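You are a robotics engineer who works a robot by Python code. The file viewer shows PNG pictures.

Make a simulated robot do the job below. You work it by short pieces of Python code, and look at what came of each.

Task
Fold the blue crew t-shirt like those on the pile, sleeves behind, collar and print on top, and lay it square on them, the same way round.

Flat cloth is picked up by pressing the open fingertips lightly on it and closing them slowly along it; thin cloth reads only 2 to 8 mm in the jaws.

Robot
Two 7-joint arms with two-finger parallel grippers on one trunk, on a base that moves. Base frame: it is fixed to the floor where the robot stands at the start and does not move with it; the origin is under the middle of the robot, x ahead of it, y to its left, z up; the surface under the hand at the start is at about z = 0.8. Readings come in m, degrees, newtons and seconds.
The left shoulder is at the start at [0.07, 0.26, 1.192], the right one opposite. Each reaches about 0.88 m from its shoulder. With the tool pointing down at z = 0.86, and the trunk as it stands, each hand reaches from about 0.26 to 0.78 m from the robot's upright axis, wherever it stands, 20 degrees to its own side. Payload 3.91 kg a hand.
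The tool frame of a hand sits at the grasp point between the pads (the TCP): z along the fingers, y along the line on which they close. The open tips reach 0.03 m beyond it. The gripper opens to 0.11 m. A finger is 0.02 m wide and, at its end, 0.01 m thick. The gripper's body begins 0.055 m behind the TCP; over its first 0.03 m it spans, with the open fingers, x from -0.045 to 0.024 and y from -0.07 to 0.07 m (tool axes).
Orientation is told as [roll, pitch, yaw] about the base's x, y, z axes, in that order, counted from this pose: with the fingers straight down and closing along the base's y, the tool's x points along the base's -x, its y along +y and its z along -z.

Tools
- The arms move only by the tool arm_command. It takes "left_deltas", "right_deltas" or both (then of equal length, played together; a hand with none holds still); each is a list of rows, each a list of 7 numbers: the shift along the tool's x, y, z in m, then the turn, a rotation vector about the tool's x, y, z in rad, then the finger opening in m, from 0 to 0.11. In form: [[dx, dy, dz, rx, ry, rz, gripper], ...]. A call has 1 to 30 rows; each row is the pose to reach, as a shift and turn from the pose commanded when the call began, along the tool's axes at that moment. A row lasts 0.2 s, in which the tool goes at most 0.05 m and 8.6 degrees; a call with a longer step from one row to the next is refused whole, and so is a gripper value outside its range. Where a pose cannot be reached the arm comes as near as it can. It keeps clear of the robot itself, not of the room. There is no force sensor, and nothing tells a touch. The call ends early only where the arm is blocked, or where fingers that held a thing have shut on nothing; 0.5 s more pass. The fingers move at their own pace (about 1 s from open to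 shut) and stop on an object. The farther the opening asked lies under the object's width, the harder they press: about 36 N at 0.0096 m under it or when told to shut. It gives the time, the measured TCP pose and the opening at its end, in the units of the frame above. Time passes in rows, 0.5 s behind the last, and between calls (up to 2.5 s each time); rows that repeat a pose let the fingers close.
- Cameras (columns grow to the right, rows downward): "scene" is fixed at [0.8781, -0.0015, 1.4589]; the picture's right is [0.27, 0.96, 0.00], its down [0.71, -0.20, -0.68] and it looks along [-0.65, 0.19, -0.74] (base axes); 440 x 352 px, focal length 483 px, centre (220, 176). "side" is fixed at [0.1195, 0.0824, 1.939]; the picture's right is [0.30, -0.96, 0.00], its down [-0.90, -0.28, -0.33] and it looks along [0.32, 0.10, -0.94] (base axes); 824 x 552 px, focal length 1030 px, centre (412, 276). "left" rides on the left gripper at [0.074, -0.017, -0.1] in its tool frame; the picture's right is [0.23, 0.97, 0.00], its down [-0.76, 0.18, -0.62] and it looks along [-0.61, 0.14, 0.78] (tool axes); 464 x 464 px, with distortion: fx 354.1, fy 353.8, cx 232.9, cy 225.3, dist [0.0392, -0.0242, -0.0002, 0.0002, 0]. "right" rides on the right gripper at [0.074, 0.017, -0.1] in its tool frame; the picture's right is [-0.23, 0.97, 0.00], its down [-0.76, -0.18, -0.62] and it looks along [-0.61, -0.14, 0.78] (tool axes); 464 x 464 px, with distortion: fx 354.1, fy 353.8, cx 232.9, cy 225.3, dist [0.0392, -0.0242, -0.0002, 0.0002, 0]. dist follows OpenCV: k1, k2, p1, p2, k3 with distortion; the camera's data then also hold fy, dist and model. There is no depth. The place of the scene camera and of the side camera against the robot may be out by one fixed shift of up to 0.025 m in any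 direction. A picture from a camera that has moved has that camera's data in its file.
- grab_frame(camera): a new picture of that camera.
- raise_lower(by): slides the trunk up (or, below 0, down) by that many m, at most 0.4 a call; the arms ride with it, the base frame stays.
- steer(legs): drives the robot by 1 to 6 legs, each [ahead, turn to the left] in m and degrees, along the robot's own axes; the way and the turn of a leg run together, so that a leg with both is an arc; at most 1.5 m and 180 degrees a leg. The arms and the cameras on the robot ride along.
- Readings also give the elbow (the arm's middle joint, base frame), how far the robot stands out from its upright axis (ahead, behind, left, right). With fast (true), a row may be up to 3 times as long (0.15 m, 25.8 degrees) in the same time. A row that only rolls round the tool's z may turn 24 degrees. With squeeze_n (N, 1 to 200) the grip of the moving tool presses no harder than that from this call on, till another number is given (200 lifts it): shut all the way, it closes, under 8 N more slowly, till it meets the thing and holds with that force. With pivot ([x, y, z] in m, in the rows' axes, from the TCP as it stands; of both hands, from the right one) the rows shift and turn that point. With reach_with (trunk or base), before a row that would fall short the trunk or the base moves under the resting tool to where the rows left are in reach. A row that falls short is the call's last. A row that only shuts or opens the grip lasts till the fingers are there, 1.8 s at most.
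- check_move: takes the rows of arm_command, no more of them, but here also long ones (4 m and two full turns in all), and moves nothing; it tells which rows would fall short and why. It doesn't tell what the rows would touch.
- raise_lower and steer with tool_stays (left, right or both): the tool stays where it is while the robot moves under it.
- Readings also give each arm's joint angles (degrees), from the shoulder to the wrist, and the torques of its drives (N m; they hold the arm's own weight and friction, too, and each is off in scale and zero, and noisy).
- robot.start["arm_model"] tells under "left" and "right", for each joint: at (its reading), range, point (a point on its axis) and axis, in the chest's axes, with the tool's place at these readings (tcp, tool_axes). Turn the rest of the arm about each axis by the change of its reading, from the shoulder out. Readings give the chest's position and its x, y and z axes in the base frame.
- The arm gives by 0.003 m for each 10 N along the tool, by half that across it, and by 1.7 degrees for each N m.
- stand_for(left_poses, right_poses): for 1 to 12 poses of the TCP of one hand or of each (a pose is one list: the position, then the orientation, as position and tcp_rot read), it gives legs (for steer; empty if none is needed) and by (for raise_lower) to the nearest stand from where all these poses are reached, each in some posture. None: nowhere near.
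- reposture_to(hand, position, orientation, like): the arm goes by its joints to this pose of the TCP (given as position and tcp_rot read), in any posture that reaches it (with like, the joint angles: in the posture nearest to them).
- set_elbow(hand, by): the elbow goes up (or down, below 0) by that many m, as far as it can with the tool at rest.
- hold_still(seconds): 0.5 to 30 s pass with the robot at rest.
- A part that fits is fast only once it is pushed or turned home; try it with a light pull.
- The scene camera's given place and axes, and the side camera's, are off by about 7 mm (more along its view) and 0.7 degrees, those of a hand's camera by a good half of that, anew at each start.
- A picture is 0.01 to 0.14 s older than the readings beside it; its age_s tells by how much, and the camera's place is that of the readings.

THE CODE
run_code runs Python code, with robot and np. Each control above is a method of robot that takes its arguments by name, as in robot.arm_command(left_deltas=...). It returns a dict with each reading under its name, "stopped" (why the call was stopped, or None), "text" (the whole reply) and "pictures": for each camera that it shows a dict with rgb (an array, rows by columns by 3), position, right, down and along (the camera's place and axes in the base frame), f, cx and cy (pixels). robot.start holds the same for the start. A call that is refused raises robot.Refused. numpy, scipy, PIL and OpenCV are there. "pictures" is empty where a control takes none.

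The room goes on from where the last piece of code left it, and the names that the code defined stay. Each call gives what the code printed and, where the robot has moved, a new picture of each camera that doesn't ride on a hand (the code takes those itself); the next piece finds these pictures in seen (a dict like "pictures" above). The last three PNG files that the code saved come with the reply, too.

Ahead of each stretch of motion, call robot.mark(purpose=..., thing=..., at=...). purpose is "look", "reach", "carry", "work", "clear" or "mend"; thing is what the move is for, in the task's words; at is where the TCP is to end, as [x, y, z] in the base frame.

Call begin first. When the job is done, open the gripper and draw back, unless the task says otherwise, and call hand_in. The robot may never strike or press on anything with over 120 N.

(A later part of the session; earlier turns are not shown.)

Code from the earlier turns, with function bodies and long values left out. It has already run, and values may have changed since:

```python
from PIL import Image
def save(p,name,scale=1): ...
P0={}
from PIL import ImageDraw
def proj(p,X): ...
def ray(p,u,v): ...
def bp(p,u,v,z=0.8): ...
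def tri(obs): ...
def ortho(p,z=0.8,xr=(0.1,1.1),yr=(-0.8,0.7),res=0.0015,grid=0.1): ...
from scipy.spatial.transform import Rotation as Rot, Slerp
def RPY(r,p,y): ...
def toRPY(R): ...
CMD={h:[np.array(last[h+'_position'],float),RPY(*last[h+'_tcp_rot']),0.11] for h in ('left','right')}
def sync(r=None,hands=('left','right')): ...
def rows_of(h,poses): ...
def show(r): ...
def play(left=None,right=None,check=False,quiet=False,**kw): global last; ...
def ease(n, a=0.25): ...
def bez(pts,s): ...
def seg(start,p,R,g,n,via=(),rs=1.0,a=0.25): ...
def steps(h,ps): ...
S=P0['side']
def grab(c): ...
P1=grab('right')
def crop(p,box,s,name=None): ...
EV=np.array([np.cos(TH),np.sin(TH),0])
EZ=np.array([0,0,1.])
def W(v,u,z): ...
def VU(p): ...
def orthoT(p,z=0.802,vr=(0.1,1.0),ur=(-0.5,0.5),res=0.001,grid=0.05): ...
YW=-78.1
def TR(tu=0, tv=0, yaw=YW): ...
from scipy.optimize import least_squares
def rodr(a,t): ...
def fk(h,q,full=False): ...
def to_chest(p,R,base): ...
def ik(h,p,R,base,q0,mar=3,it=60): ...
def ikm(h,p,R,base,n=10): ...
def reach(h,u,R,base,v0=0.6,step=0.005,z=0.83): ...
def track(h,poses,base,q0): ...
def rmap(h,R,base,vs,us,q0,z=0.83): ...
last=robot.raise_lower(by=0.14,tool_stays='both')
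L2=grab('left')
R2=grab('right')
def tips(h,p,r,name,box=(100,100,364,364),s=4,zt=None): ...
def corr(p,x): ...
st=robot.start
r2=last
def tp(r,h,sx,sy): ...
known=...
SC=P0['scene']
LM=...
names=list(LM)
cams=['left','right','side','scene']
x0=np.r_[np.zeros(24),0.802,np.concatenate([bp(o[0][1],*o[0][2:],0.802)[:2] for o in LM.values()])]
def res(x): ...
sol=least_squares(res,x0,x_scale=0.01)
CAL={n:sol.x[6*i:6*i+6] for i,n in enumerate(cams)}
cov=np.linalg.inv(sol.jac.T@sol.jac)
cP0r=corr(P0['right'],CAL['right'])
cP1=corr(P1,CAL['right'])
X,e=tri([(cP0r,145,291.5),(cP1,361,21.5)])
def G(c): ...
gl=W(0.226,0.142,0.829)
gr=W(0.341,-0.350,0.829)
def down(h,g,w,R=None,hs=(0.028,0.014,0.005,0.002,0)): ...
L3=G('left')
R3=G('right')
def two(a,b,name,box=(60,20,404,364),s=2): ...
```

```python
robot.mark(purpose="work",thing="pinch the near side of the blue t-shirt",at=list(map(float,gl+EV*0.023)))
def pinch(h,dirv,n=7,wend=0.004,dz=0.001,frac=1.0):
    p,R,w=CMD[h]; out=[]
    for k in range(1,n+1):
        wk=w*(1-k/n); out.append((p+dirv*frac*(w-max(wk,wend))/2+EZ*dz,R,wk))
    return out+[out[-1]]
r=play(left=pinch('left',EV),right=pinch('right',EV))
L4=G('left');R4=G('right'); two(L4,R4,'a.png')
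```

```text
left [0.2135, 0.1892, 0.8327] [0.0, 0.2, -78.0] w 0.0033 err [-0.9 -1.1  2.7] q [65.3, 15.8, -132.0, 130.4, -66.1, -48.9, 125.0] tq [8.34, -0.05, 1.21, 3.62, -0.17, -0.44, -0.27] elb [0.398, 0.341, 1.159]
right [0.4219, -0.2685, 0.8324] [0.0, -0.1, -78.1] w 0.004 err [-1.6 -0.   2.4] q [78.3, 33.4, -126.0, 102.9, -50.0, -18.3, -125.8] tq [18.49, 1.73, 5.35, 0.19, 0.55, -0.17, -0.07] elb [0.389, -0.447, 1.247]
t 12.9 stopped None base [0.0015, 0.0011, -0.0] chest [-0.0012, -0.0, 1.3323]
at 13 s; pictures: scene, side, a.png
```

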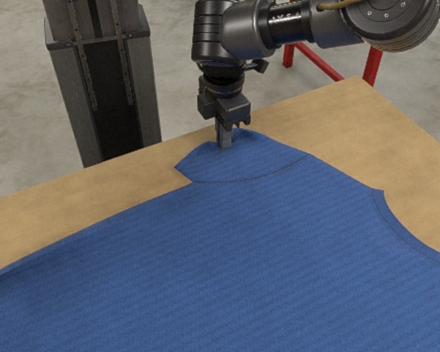

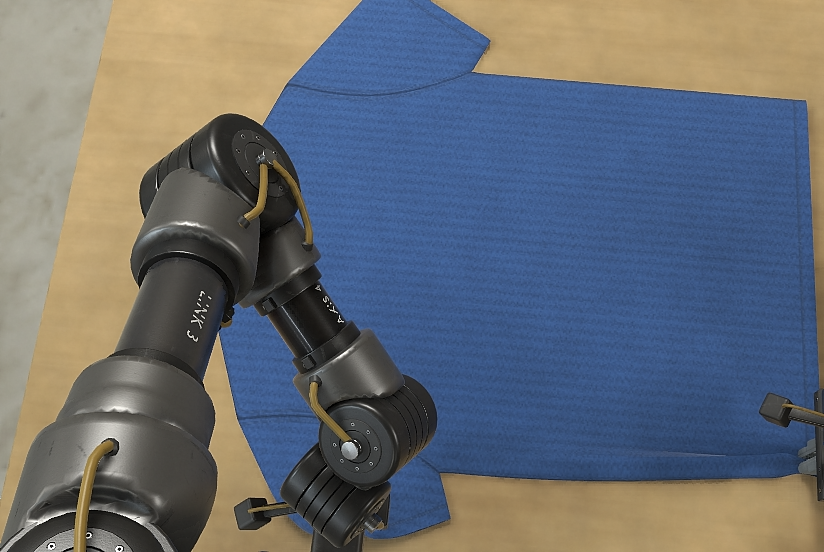

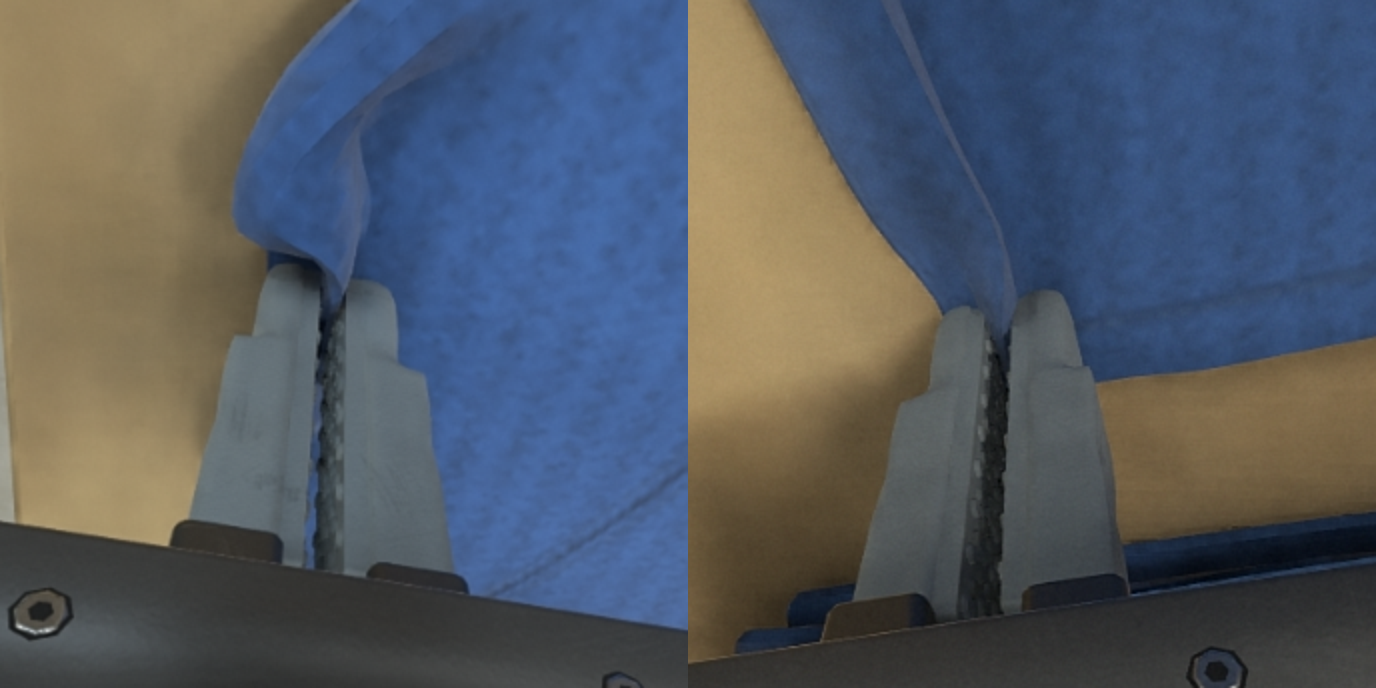

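```python
def arc(h,tip1,H,R1,n,pw=1.0,g=0.0):
    p,Ra,_=CMD[h]; tip0=p+Ra[:,2]*0.03; sl=Slerp([0,1],Rot.from_matrix([Ra,R1])); out=[]
    for e in ease(n):
        a=np.pi*e; s=(1-np.cos(a))/2; s=pw*s+(1-pw)*e
        tip=tip0+(tip1-tip0)*s+EZ*H*np.sin(a); R=sl(s).as_matrix(); out.append((tip-R[:,2]*0.03,R,g))
    return out
pl=arc('left',W(0.579,0.142,0.817),0.128,TR(tv=-20),18,pw=0.7)
pr=arc('right',W(0.471,-0.350,0.815),0.043,TR(tv=-20),18,pw=0.7)
print(steps('left',pl),steps('right',pr))
c=play(left=pl,right=pr,check=True)
if 'every row is in reach' in c['text']:
    robot.mark(purpose="work",thing="fold the near side and sleeve of the blue t-shirt over its back",at=list(map(float,pl[-1][0])))
    r=play(left=pl,right=pr)
    L5=G('left');R5=G('right'); two(L5,R5,'a.png',box=(0,0,464,364))
    orthoT(G('side')).save('b.png')
```

```text
(np.float64(0.0355445405510897), np.float64(2.0587555396415294)) (np.float64(0.012974481871549821), np.float64(2.0587555396415307))
every row is in reach
left [0.5476, 0.2607, 0.8459] [-19.7, -0.1, -78.1] w 0.0033 err [0.3 0.2 0.7] q [77.4, 13.1, -127.9, 47.4, -62.9, 32.0, 51.1] tq [17.98, 0.14, 1.62, -0.91, -0.53, 0.1, -0.14] elb [0.431, 0.322, 1.232]
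right [0.5433, -0.2429, 0.8439] [-20.1, -0.2, -78.1] w 0.004 err [0.2 0.3 0.7] q [78.0, 6.7, -133.6, 47.1, -64.6, 30.7, -146.7] tq [25.55, 1.25, 3.75, -2.45, -0.23, 0.25, 0.01] elb [0.436, -0.282, 1.233]
t 16.9 stopped None base [0.0015, 0.0011, -0.0] chest [0.0003, 0.0002, 1.3322]
at 17 s; pictures: scene, side, a.png, b.png
```

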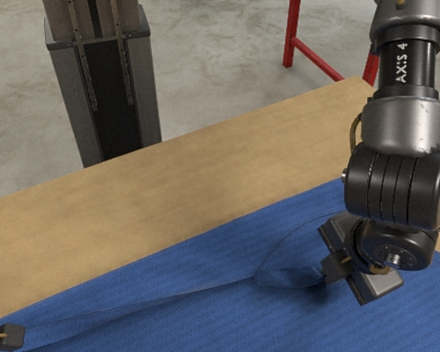

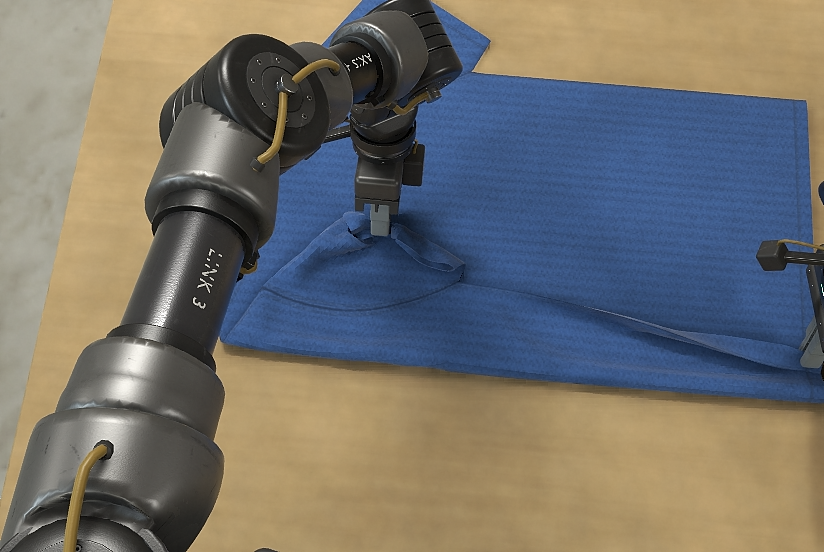

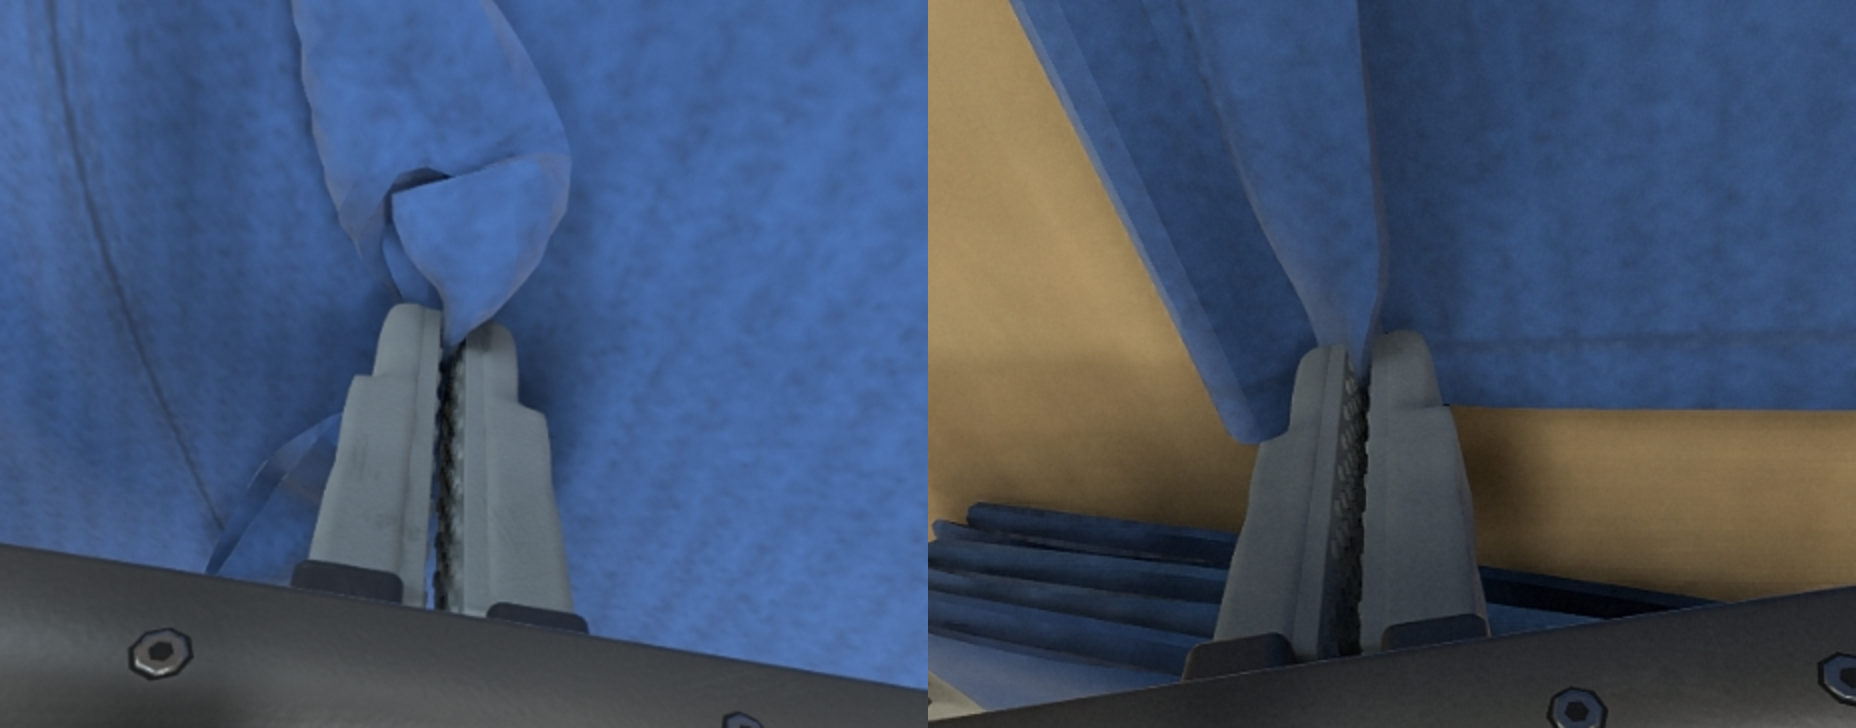

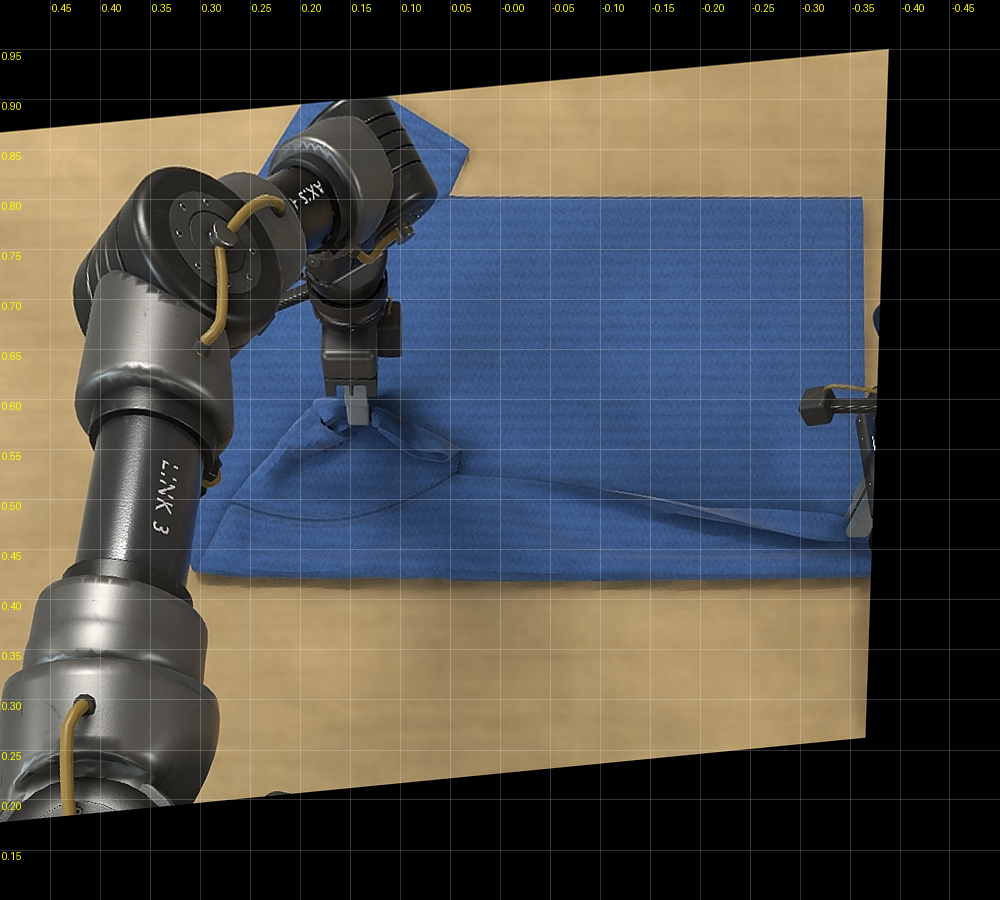

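```python
def tipseg(h,tip1,R1,g,n,via=(),rs=1.0,start=None):
    p,Ra,g0=start or CMD[h]; ps=seg((p+Ra[:,2]*0.03,Ra,g0),tip1,R1,g,n,via=via,rs=rs)
    return [(t-R[:,2]*0.03,R,w) for t,R,w in ps]
def tipof(h): return CMD[h][0]+CMD[h][1][:,2]*0.03
pl=tipseg('left',tipof('left')+W(0.018,0,0.002),TR(tv=-8),0.04,4)
pr=tipseg('right',tipof('right')+W(0.018,0,0.002),TR(tv=-8),0.04,4)
robot.mark(purpose="clear",thing="near side of the blue t-shirt",at=list(map(float,pl[-1][0])))
r=play(left=pl,right=pr)
L5=G('left');R5=G('right'); two(L5,R5,'a.png',box=(0,0,464,364))
orthoT(G('side')).save('b.png')
```

```text
left [0.5593, 0.2627, 0.8495] [-7.9, -0.1, -78.2] w 0.0403 err [ 0.3 -0.2  0.8] q [79.3, 20.5, -121.6, 63.6, -57.8, 12.4, 59.0] tq [17.26, -0.32, 3.0, -0.01, -0.3, 0.03, -0.21] elb [0.424, 0.368, 1.248]
right [0.5548, -0.2403, 0.847] [-8.1, 0.0, -78.1] w 0.0403 err [0.1 0.5 0.3] q [80.5, 16.0, -125.9, 64.5, -57.2, 12.3, -138.9] tq [24.85, 0.63, 5.3, -1.83, 0.04, 0.34, -0.06] elb [0.433, -0.34, 1.253]
t 18.5 stopped None base [0.0015, 0.0011, -0.0] chest [0.0004, 0.0001, 1.3321]
at 19 s; pictures: scene, side, a.png, b.png
```

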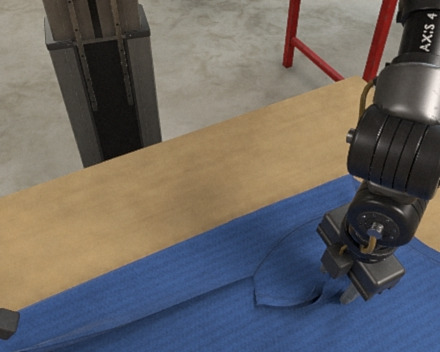

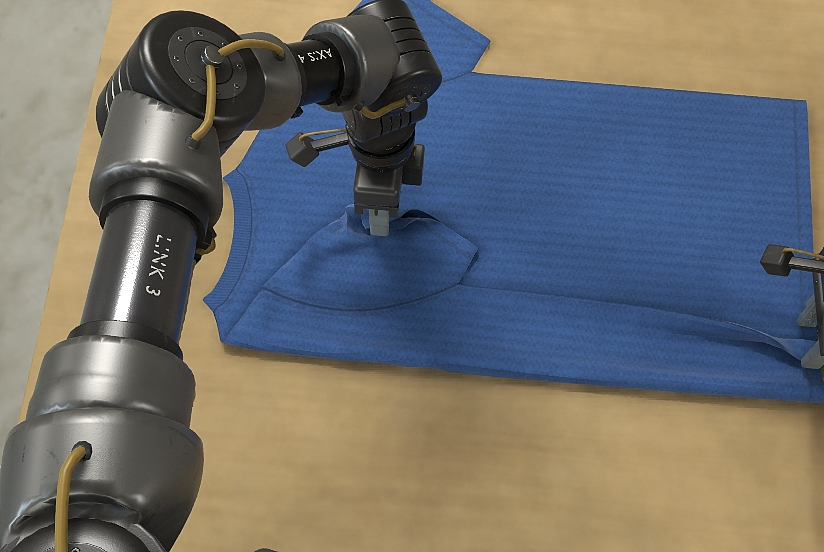

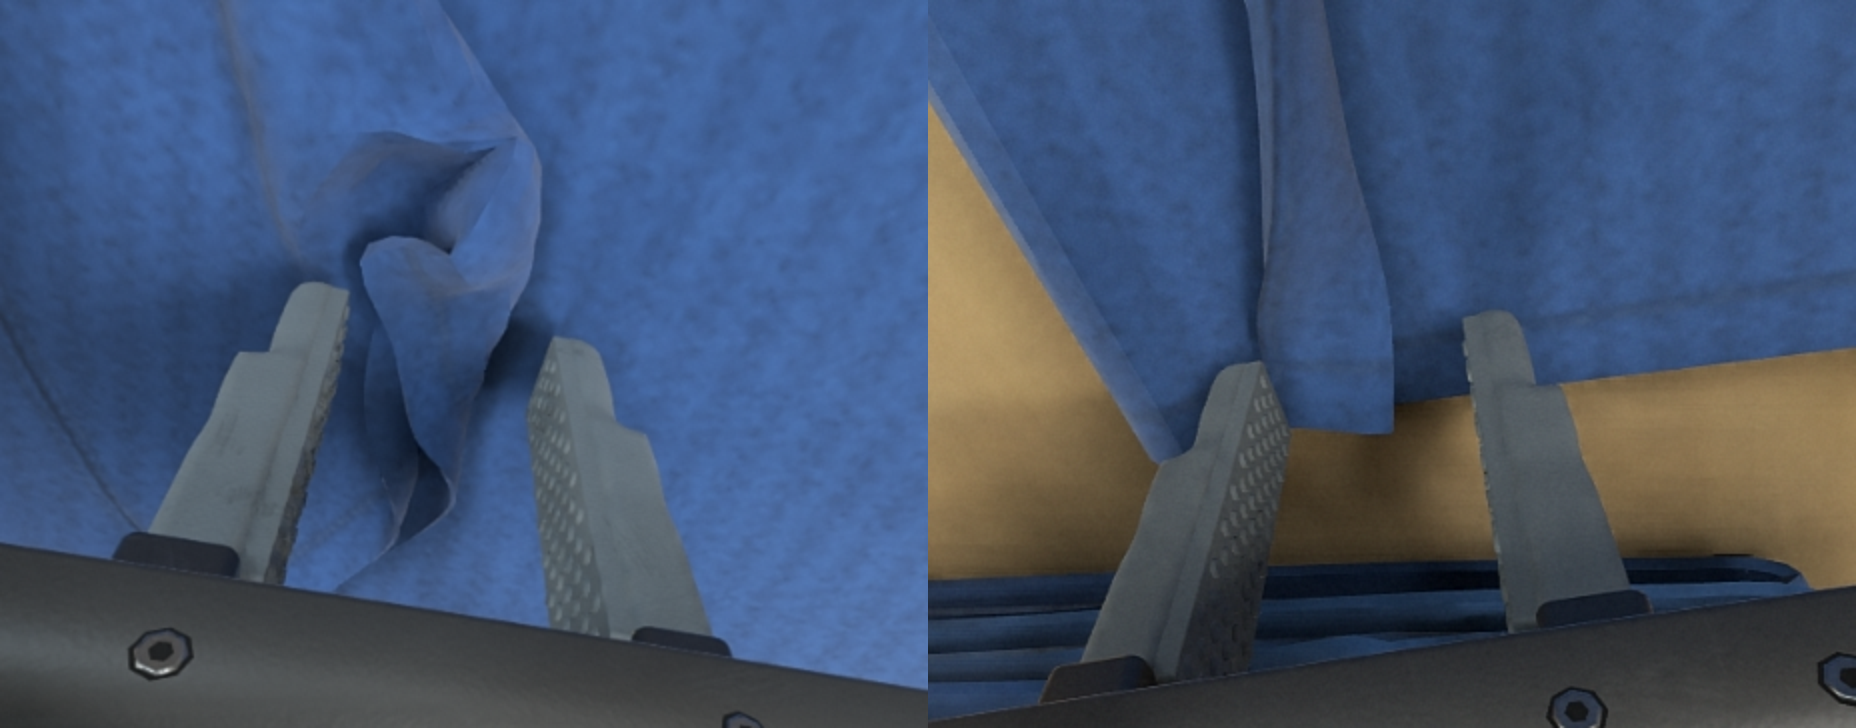

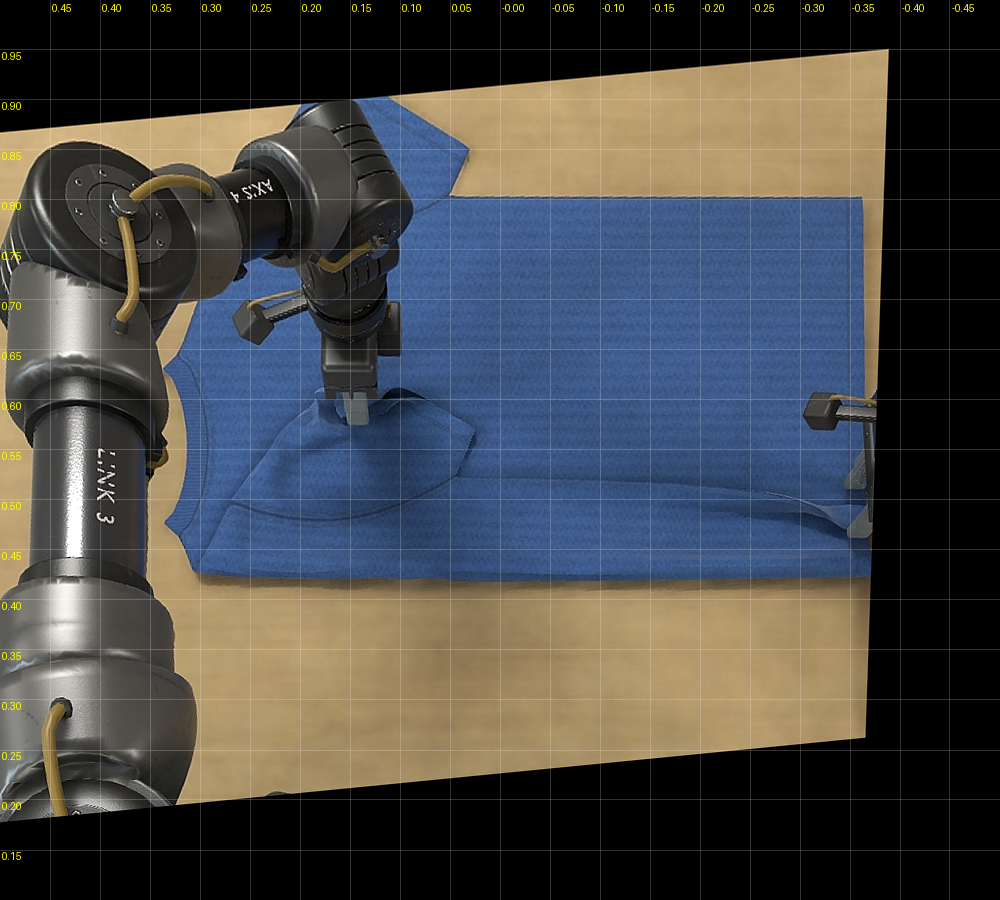

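```python
def stroke(h,dv,z,up,n1=5,n2=3,R=None,dirv=None):
    dirv=EV if dirv is None else dirv; R=TR() if R is None else R
    t=tipof(h); a=t+dirv*dv; a[2]=z; m=t+dirv*dv*0.15; m[2]=z
    p,Ra,g=CMD[h]; sl=Slerp([0,1],Rot.from_matrix([Ra,R])); out=[]
    for k in range(1,n1+1):
        Rk=sl(min(1,k/2)).as_matrix(); q=t+dirv*dv*k/n1; q[2]=z if k>1 else (z+t[2])/2; out.append((q-Rk[:,2]*0.03,Rk,g))
    for k,(f,hh) in enumerate([(0.008,0.25),(0.012,0.7),(0.012,1.0)]): out.append((a+dirv*f+EZ*up*hh-R[:,2]*0.03,R,g))
    return out
pl=stroke('left',0.065,0.811,0.05); pr=stroke('right',0.055,0.811,0.05)
c=play(left=pl,right=pr,check=True)
if 'every row is in reach' in c['text']:
    robot.mark(purpose="work",thing="smooth the folded near side of the blue t-shirt",at=list(map(float,pl[-1][0])))
    r=play(left=pl,right=pr)
    L5=G('left');R5=G('right'); two(L5,R5,'a.png',box=(0,0,464,364))
    orthoT(G('side')).save('b.png')
```

```text
every row is in reach
left [0.6306, 0.2776, 0.8916] [0.0, 0.1, -78.3] w 0.0403 err [ 0.4 -0.3  0.6] q [82.8, 18.0, -121.4, 54.1, -58.1, 13.0, 53.5] tq [19.57, 0.38, 2.93, -0.73, -0.2, -0.09, -0.25] elb [0.433, 0.352, 1.27]
right [0.6164, -0.2278, 0.8915] [-0.2, 0.1, -78.1] w 0.0403 err [0.2 0.  0.5] q [84.6, 14.6, -124.7, 60.5, -55.5, 12.3, -140.6] tq [26.1, 0.44, 5.29, -2.35, 0.26, 0.27, -0.09] elb [0.439, -0.331, 1.28]
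t 20.9 stopped None base [0.0015, 0.0011, -0.0] chest [0.0004, 0.0, 1.3321]
at 21 s; pictures: scene, side, a.png, b.png
```

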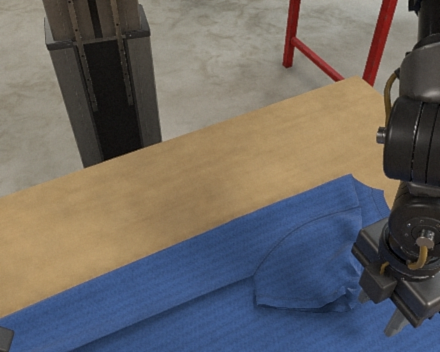

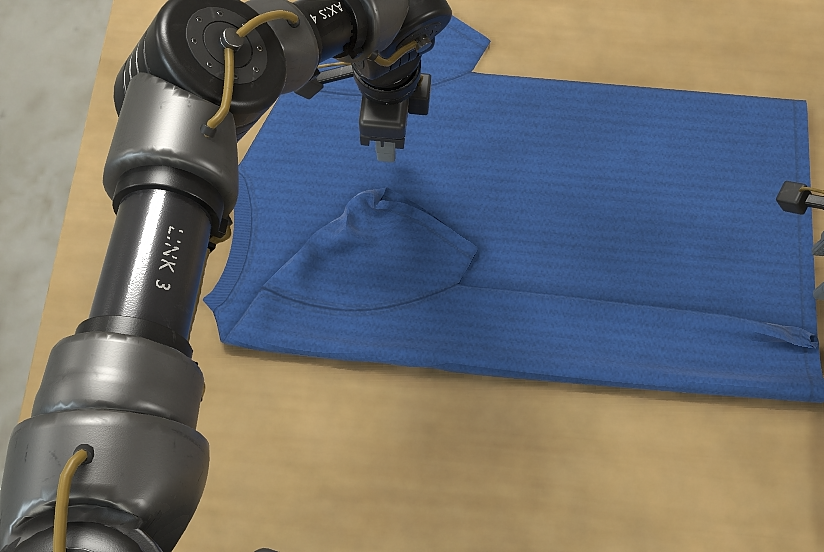

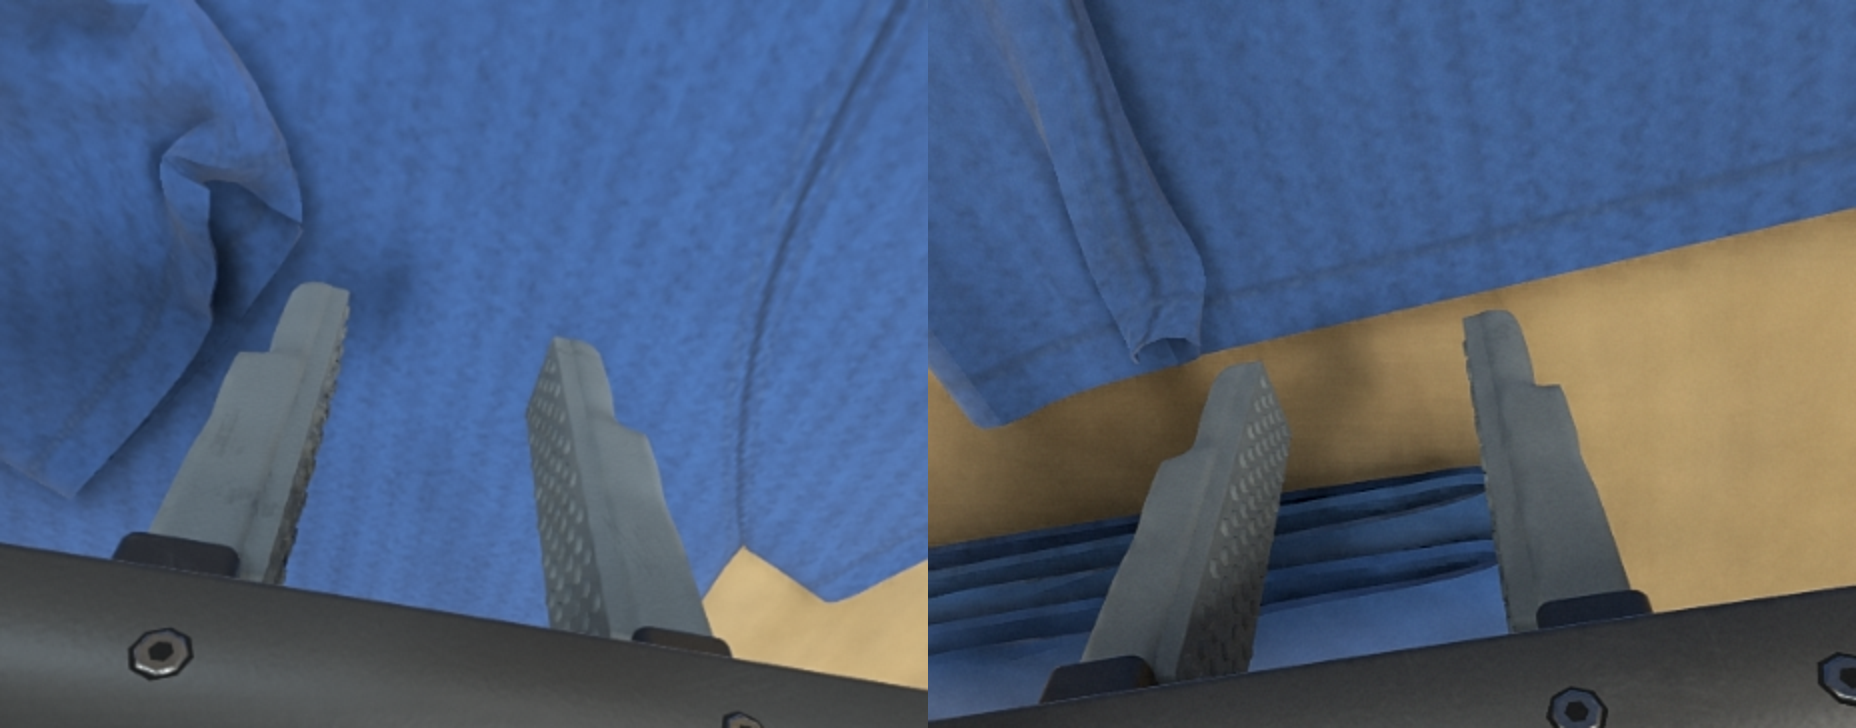

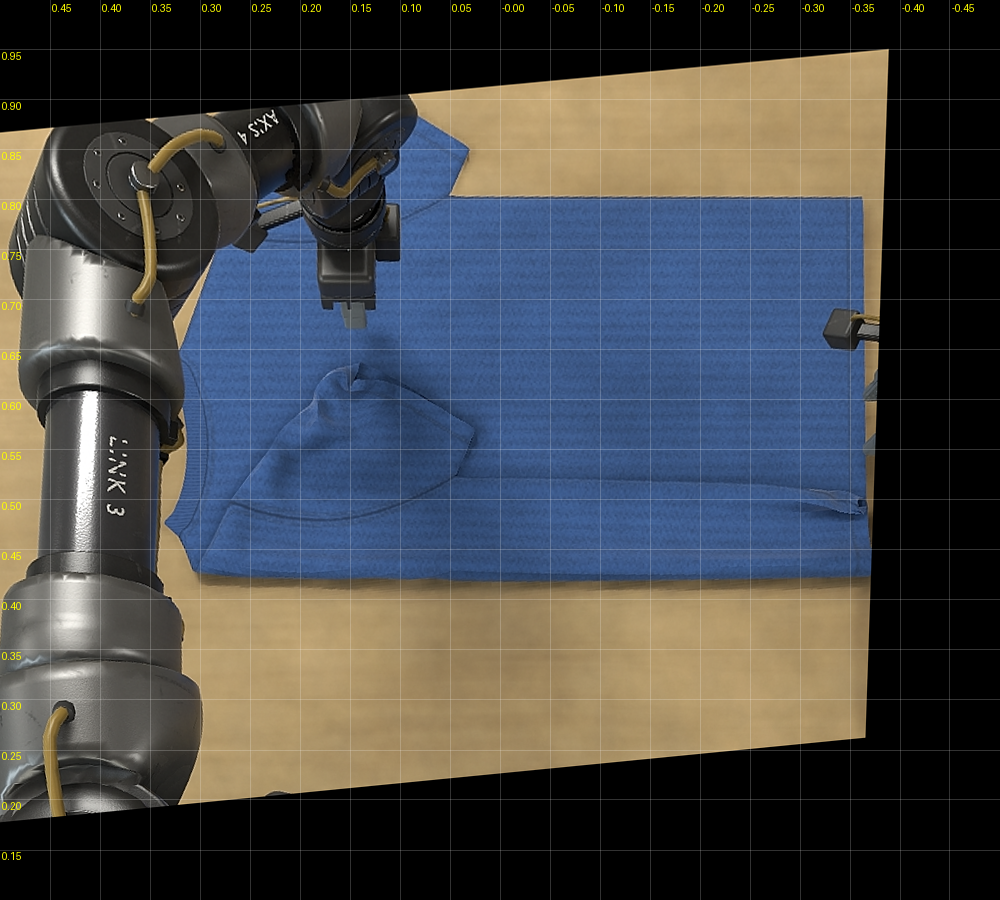

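```python
orthoT(cP1,z=0.843,vr=(0.15,0.65),ur=(-0.8,-0.33),res=0.0005,grid=0.025).save('b.png')
R6=R5; save(R6,'a.png',2)
for d in [0.17,0.19]:
  for dz in [0.0,0.04,0.08]:
    b=(d,0,0,1.1916+dz); o=[]
    for h,u,v0,v1,H in [('left',0.145,0.89,0.535,0.128),('right',-0.348,0.775,0.645,0.043)]:
        q0,e=ik(h,W(v0,u,0.87),TR(),b,last[h+'_joint angles'],mar=2,it=150)
        ps=[(W(v0,u,0.83),TR(),0)]
        sv=CMD[h]; CMD[h]=[W(v0-0.02,u,0.83),TR(),0]
        ps+=arc(h,W(v1,u,0.817),H,TR(tv=15),18,pw=0.7); CMD[h]=sv
        ps+=seg(ps[-1],W(v1-0.085,u,0.841),TR(tv=-5),0,5)
        r1=track(h,ps,b,q0); o.append((round(e,4),r1[0],r1[1][3],r1[2][3]))
    print(d,dz,o)
```

```text
0.17 0.0 [(np.float64(0.0), np.float64(0.0411), 43.0, 142.0), (np.float64(0.0002), np.float64(0.0002), 49.0, 111.0)]
0.17 0.04 [(np.float64(0.0), np.float64(0.0217), 37.0, 142.0), (np.float64(0.0001), np.float64(0.0002), 43.0, 107.0)]
0.17 0.08 [(np.float64(0.0001), np.float64(0.0002), 26.0, 142.0), (np.float64(0.0002), np.float64(0.0002), 35.0, 103.0)]
0.19 0.0 [(np.float64(0.0001), np.float64(0.0565), 54.0, 142.0), (np.float64(0.0001), np.float64(0.0002), 58.0, 116.0)]
0.19 0.04 [(np.float64(0.0001), np.float64(0.0369), 49.0, 142.0), (np.float64(0.0), np.float64(0.0002), 54.0, 112.0)]
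0.19 0.08 [(np.float64(0.0), np.float64(0.0144), 42.0, 142.0), (np.float64(0.0), np.float64(0.0002), 47.0, 107.0)]
at 21 s; pictures: b.png, a.png
```

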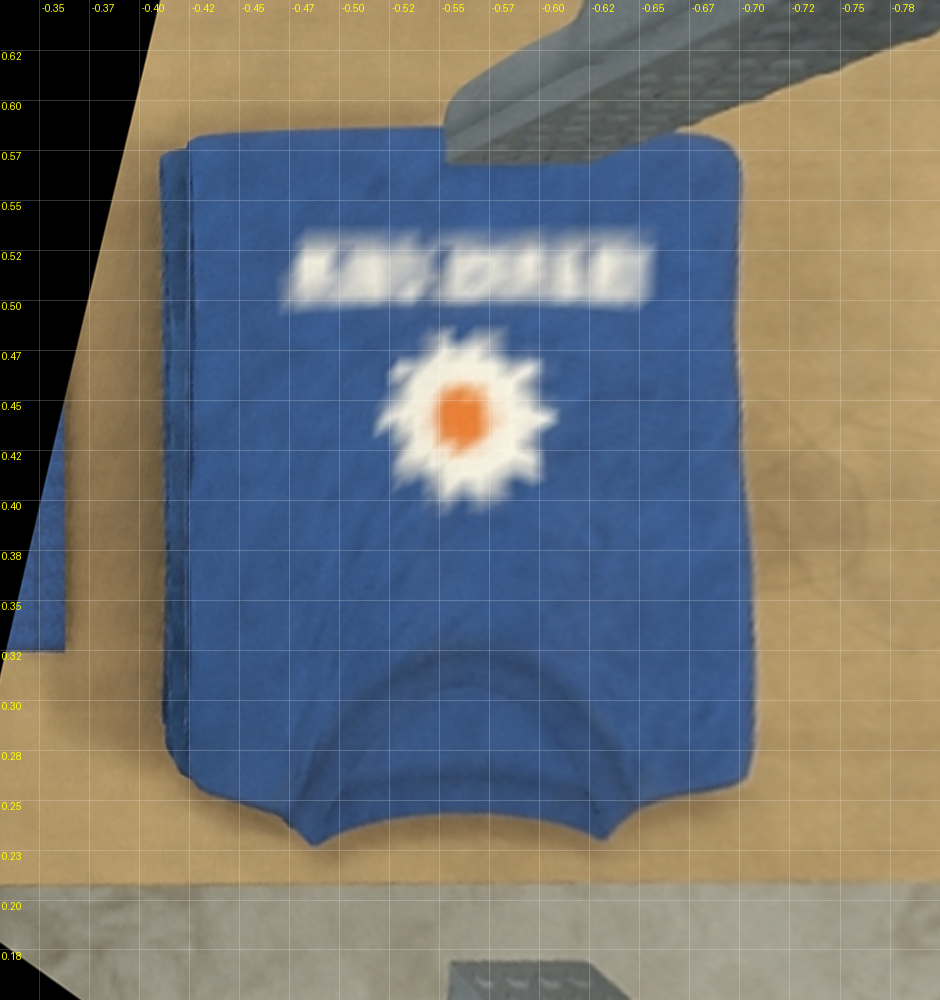

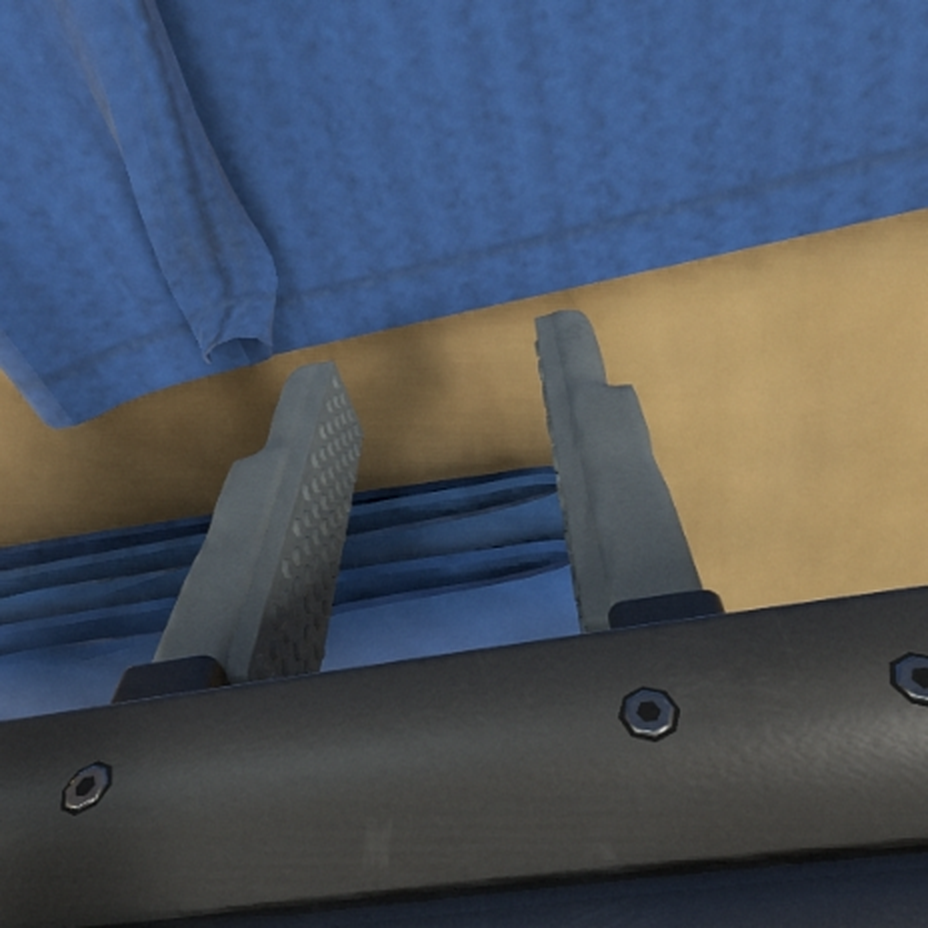

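```python
cL0=corr(P0['left'],CAL['left'])
crop(cL0,(270,240,464,360),5,'a.png')
for uv in [(305,319),(376,320),(377,329),(444,281),(463,247)]: print(uv,np.round(VU(bp(cL0,*uv)),3))
print(np.round(VU(bp(L5,463,290)),3),np.round(VU(bp(L5,463,340)),3))
save(L5,'b.png',2)
```

```text
(305, 319) [0.955 0.34  0.8  ]
(376, 320) [0.953 0.446 0.8  ]
(377, 329) [0.975 0.453 0.8  ]
(444, 281) [0.866 0.513 0.8  ]
(463, 247) [0.805 0.512 0.8  ]
[0.883 0.05  0.8  ] [ 0.923 -0.008  0.8  ]
at 21 s; pictures: a.png, b.png
```

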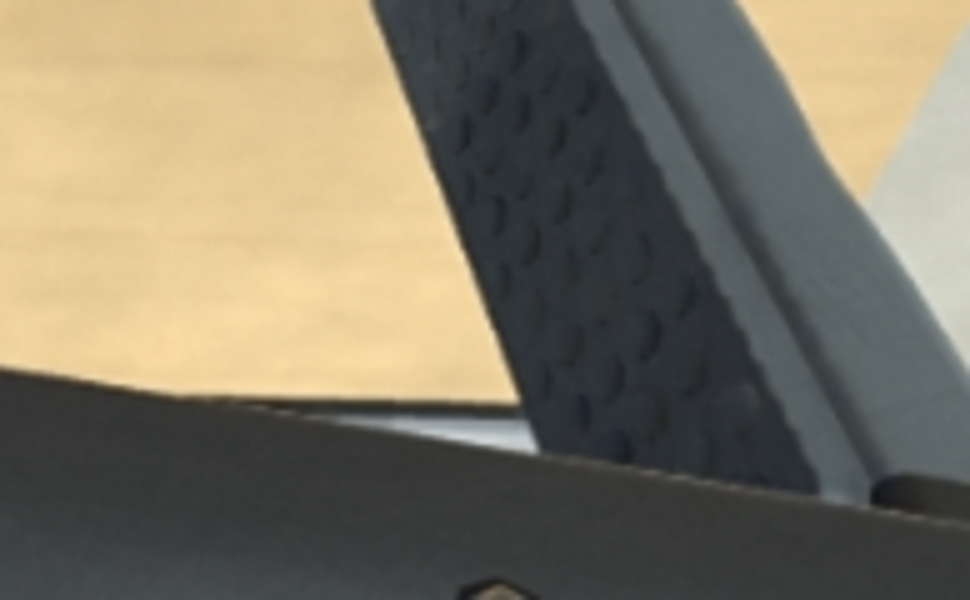

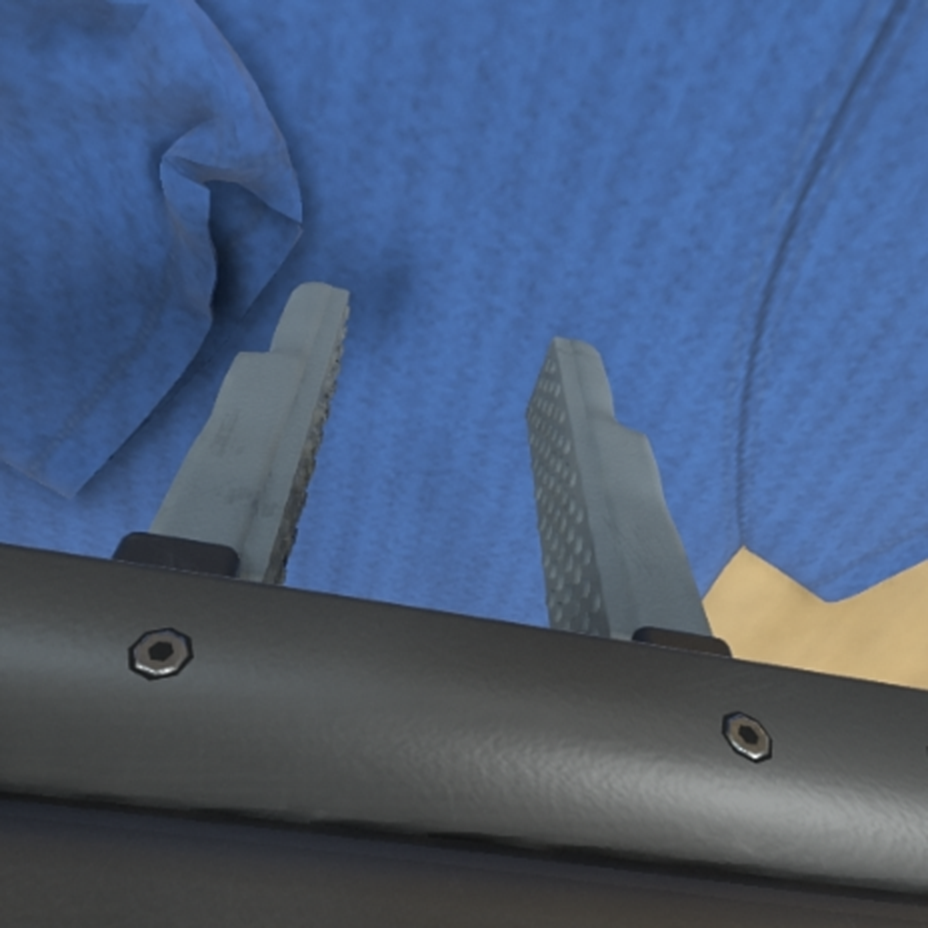

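```python
robot.mark(purpose="reach",thing="far sleeve and hem corner of the blue t-shirt",at=list(map(float,W(0.885,0.14,0.83))))
last=robot.steer(legs=[[0.17,0]]); print(last['text'][:300]); sync(); show(last)
if not last['stopped']:
    last=robot.raise_lower(by=-0.06,tool_stays='both'); sync(); show(last)
L7=G('left');R7=G('right'); two(L7,R7,'a.png',box=(0,0,464,364))
```

```text
t: 22.6
left_position: [0.7967, 0.2782, 0.8944]
left_tcp_rot: [0.2, 0.0, -78.2]
left_width: 0.0403
left_joint angles: [82.8, 18.0, -121.5, 54.0, -58.1, 13.1, 53.4]
left_joint torques: [18.55, 0.02, 2.95, -0.42, 0.07, -0.27, -0.14]
left_elbow: [0.602, 0.352, 1.27]
right_position: [0.7821, -0.2274, 0.
left [0.7967, 0.2782, 0.8944] [0.2, 0.0, -78.2] w 0.0403 err [0. 0. 0.] q [82.8, 18.0, -121.5, 54.0, -58.1, 13.1, 53.4] tq [18.55, 0.02, 2.95, -0.42, 0.07, -0.27, -0.14] elb [0.602, 0.352, 1.27]
right [0.7821, -0.2274, 0.8937] [0.1, -0.1, -78.1] w 0.0403 err [0. 0. 0.] q [84.7, 14.6, -124.7, 60.8, -55.5, 12.0, -140.3] tq [26.51, 1.26, 5.71, -1.96, 0.42, 0.06, 0.01] elb [0.609, -0.331, 1.28]
t 22.6 stopped None base [0.1703, -0.0012, 0.0] chest [0.165, -0.0, 1.3322]
left [0.8, 0.2782, 0.8927] [0.0, 0.1, -78.2] w 0.0403 err [0. 0. 0.] q [89.1, 21.0, -119.3, 61.7, -63.1, 12.8, 55.7] tq [17.74, -0.66, 3.31, -0.5, 0.04, -0.03, -0.16] elb [0.602, 0.371, 1.254]
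right [0.7849, -0.2272, 0.8922] [-0.1, 0.0, -78.1] w 0.0403 err [0. 0. 0.] q [91.0, 17.3, -122.4, 68.2, -60.2, 12.3, -138.0] tq [26.0, 0.31, 6.12, -2.36, 0.38, 0.18, -0.06] elb [0.609, -0.347, 1.264]
t 24.2 stopped None base [0.1706, -0.0012, 0.0] chest [0.1693, 0.0, 1.2743]
at 24 s; pictures: scene, side, a.png
```

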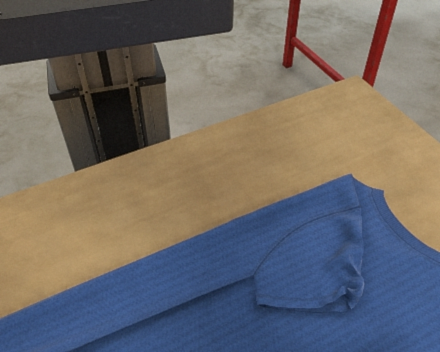

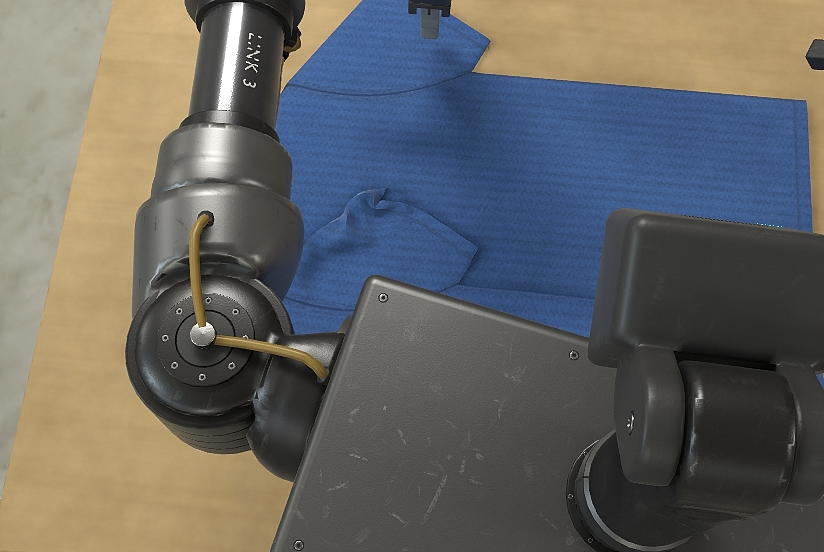

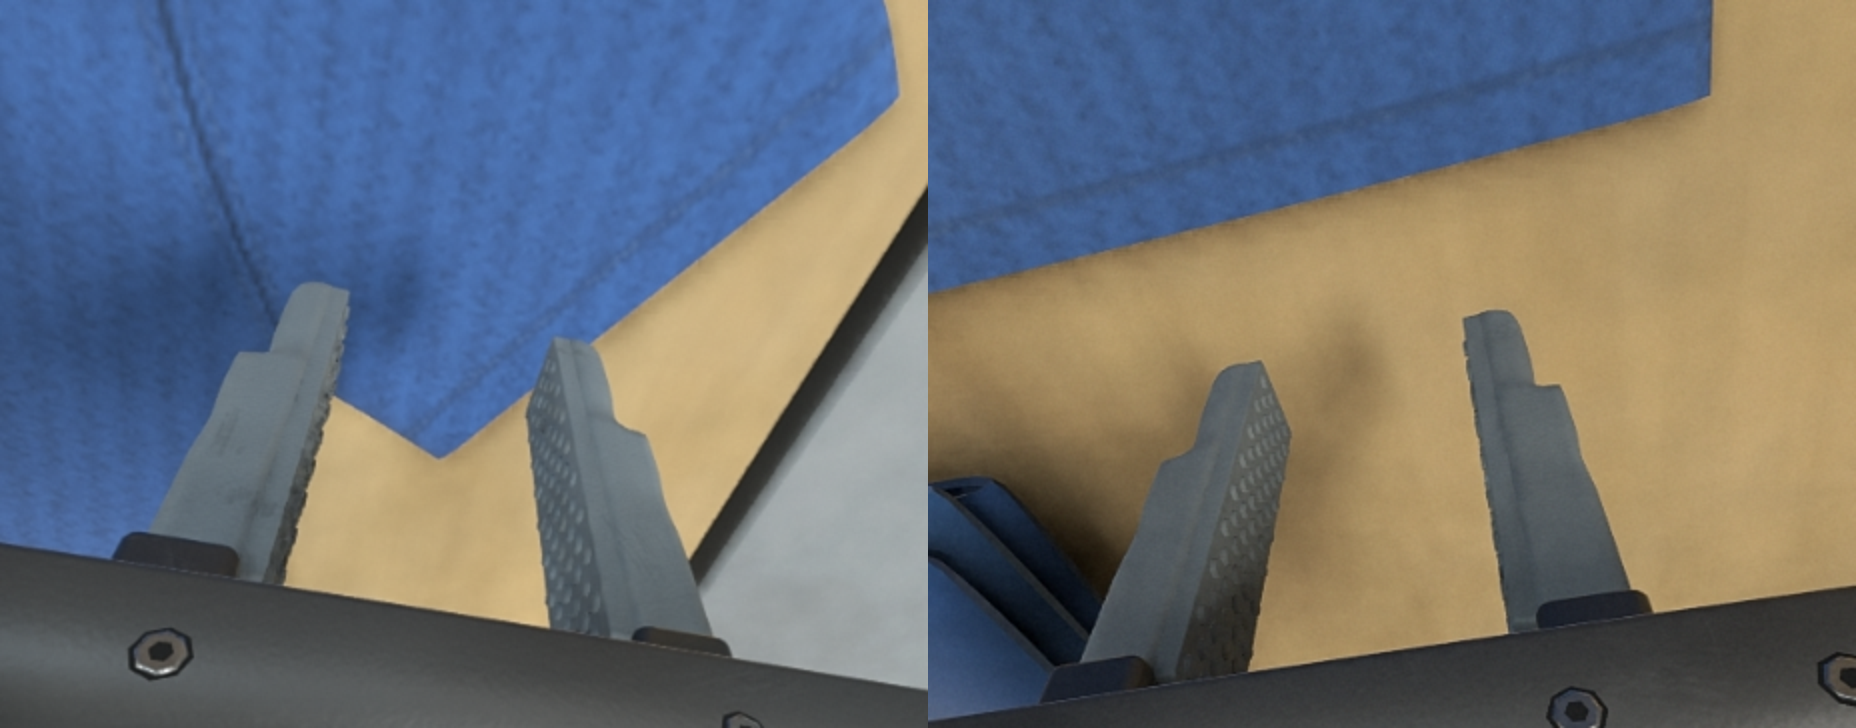

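```python
for n,p,uv in [('tip',L7,(449,48)),('uend',L7,(219.5,229)),('edge',L7,(463,91)),('edge',L7,(347,278)),('gap',L7,(463,125)),('gap',L7,(350,292)),('hem corner',R7,(391,47.5)),('hem',R7,(0,146)),('side',R7,(392,0))]:
    print(n,np.round(VU(bp(p,*uv,0.802)),4))
a=VU(bp(L7,449,48,0.802)); b=VU(bp(L7,219.5,229,0.802)); t=(a-b)/np.linalg.norm(a-b); nrm=np.array([t[1],-t[0],0]); print(t,nrm,np.degrees(np.arctan2(nrm[1],nrm[0])))
```

```text
tip [0.9362 0.1659 0.802 ]
uend [0.8529 0.0322 0.802 ]
edge [0.955  0.1497 0.802 ]
edge [0.9565 0.0079 0.802 ]
gap [0.9662 0.1338 0.802 ]
gap [ 0.9654 -0.0062  0.802 ]
hem corner [ 0.8067 -0.3642  0.802 ]
hem [ 0.5965 -0.3663  0.802 ]
side [ 0.8063 -0.3448  0.802 ]
[0.52916093 0.84852148 0.        ] [ 0.84852148 -0.52916093  0.        ] -31.948779968504482
at 24 s; pictures: none, as the robot has not moved
```

```python
def approach(h,g,R,w,n=7,via=(),hov=0.008,rs=0.8):
    ps=seg(CMD[h],g+EZ*hov,R,w,n,via=list(via) or [g+EZ*0.05],rs=rs)
    return ps+[(g+EZ*0.003,R,w),(g,R,w)]
gl=W(0.8756,0.1218,0.8295); gr=W(0.7785,-0.348,0.8295)
pl=approach('left',gl,TR(yaw=YW-25),0.04,6); pr=approach('right',gr,TR(),0.04,6)
print(steps('left',pl),steps('right',pr))
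c=play(left=pl,right=pr,check=True)
if 'every row is in reach' in c['text']:
    robot.mark(purpose="reach",thing="far sleeve and hem corner of the blue t-shirt",at=list(map(float,gl)))
    r=play(left=pl,right=pr)
    L8=G('left');R8=G('right'); two(L8,R8,'a.png')
```

```text
(np.float64(0.016043802524287745), np.float64(6.916721564452641)) (np.float64(0.02110780544483213), np.float64(0.027777777777777783))
every row is in reach
left [0.8314, 0.2994, 0.8325] [0.1, -0.1, -102.9] w 0.0403 err [-0.3 -0.3  3. ] q [80.5, 11.8, -126.9, 34.7, -57.6, 24.7, 20.4] tq [15.18, 0.47, 0.69, -0.96, -0.13, -0.32, -0.24] elb [0.607, 0.313, 1.192]
right [0.8336, -0.1803, 0.8321] [0.0, -0.1, -78.1] w 0.0403 err [ 0.1 -0.3  2.6] q [80.2, -1.7, -133.7, 30.7, -55.6, 29.7, -146.1] tq [23.68, 0.2, 2.25, -2.65, 0.14, 0.22, -0.04] elb [0.608, -0.226, 1.187]
t 26.2 stopped None base [0.1706, -0.0012, 0.0] chest [0.168, -0.0, 1.2725]
at 26 s; pictures: scene, side, a.png
```

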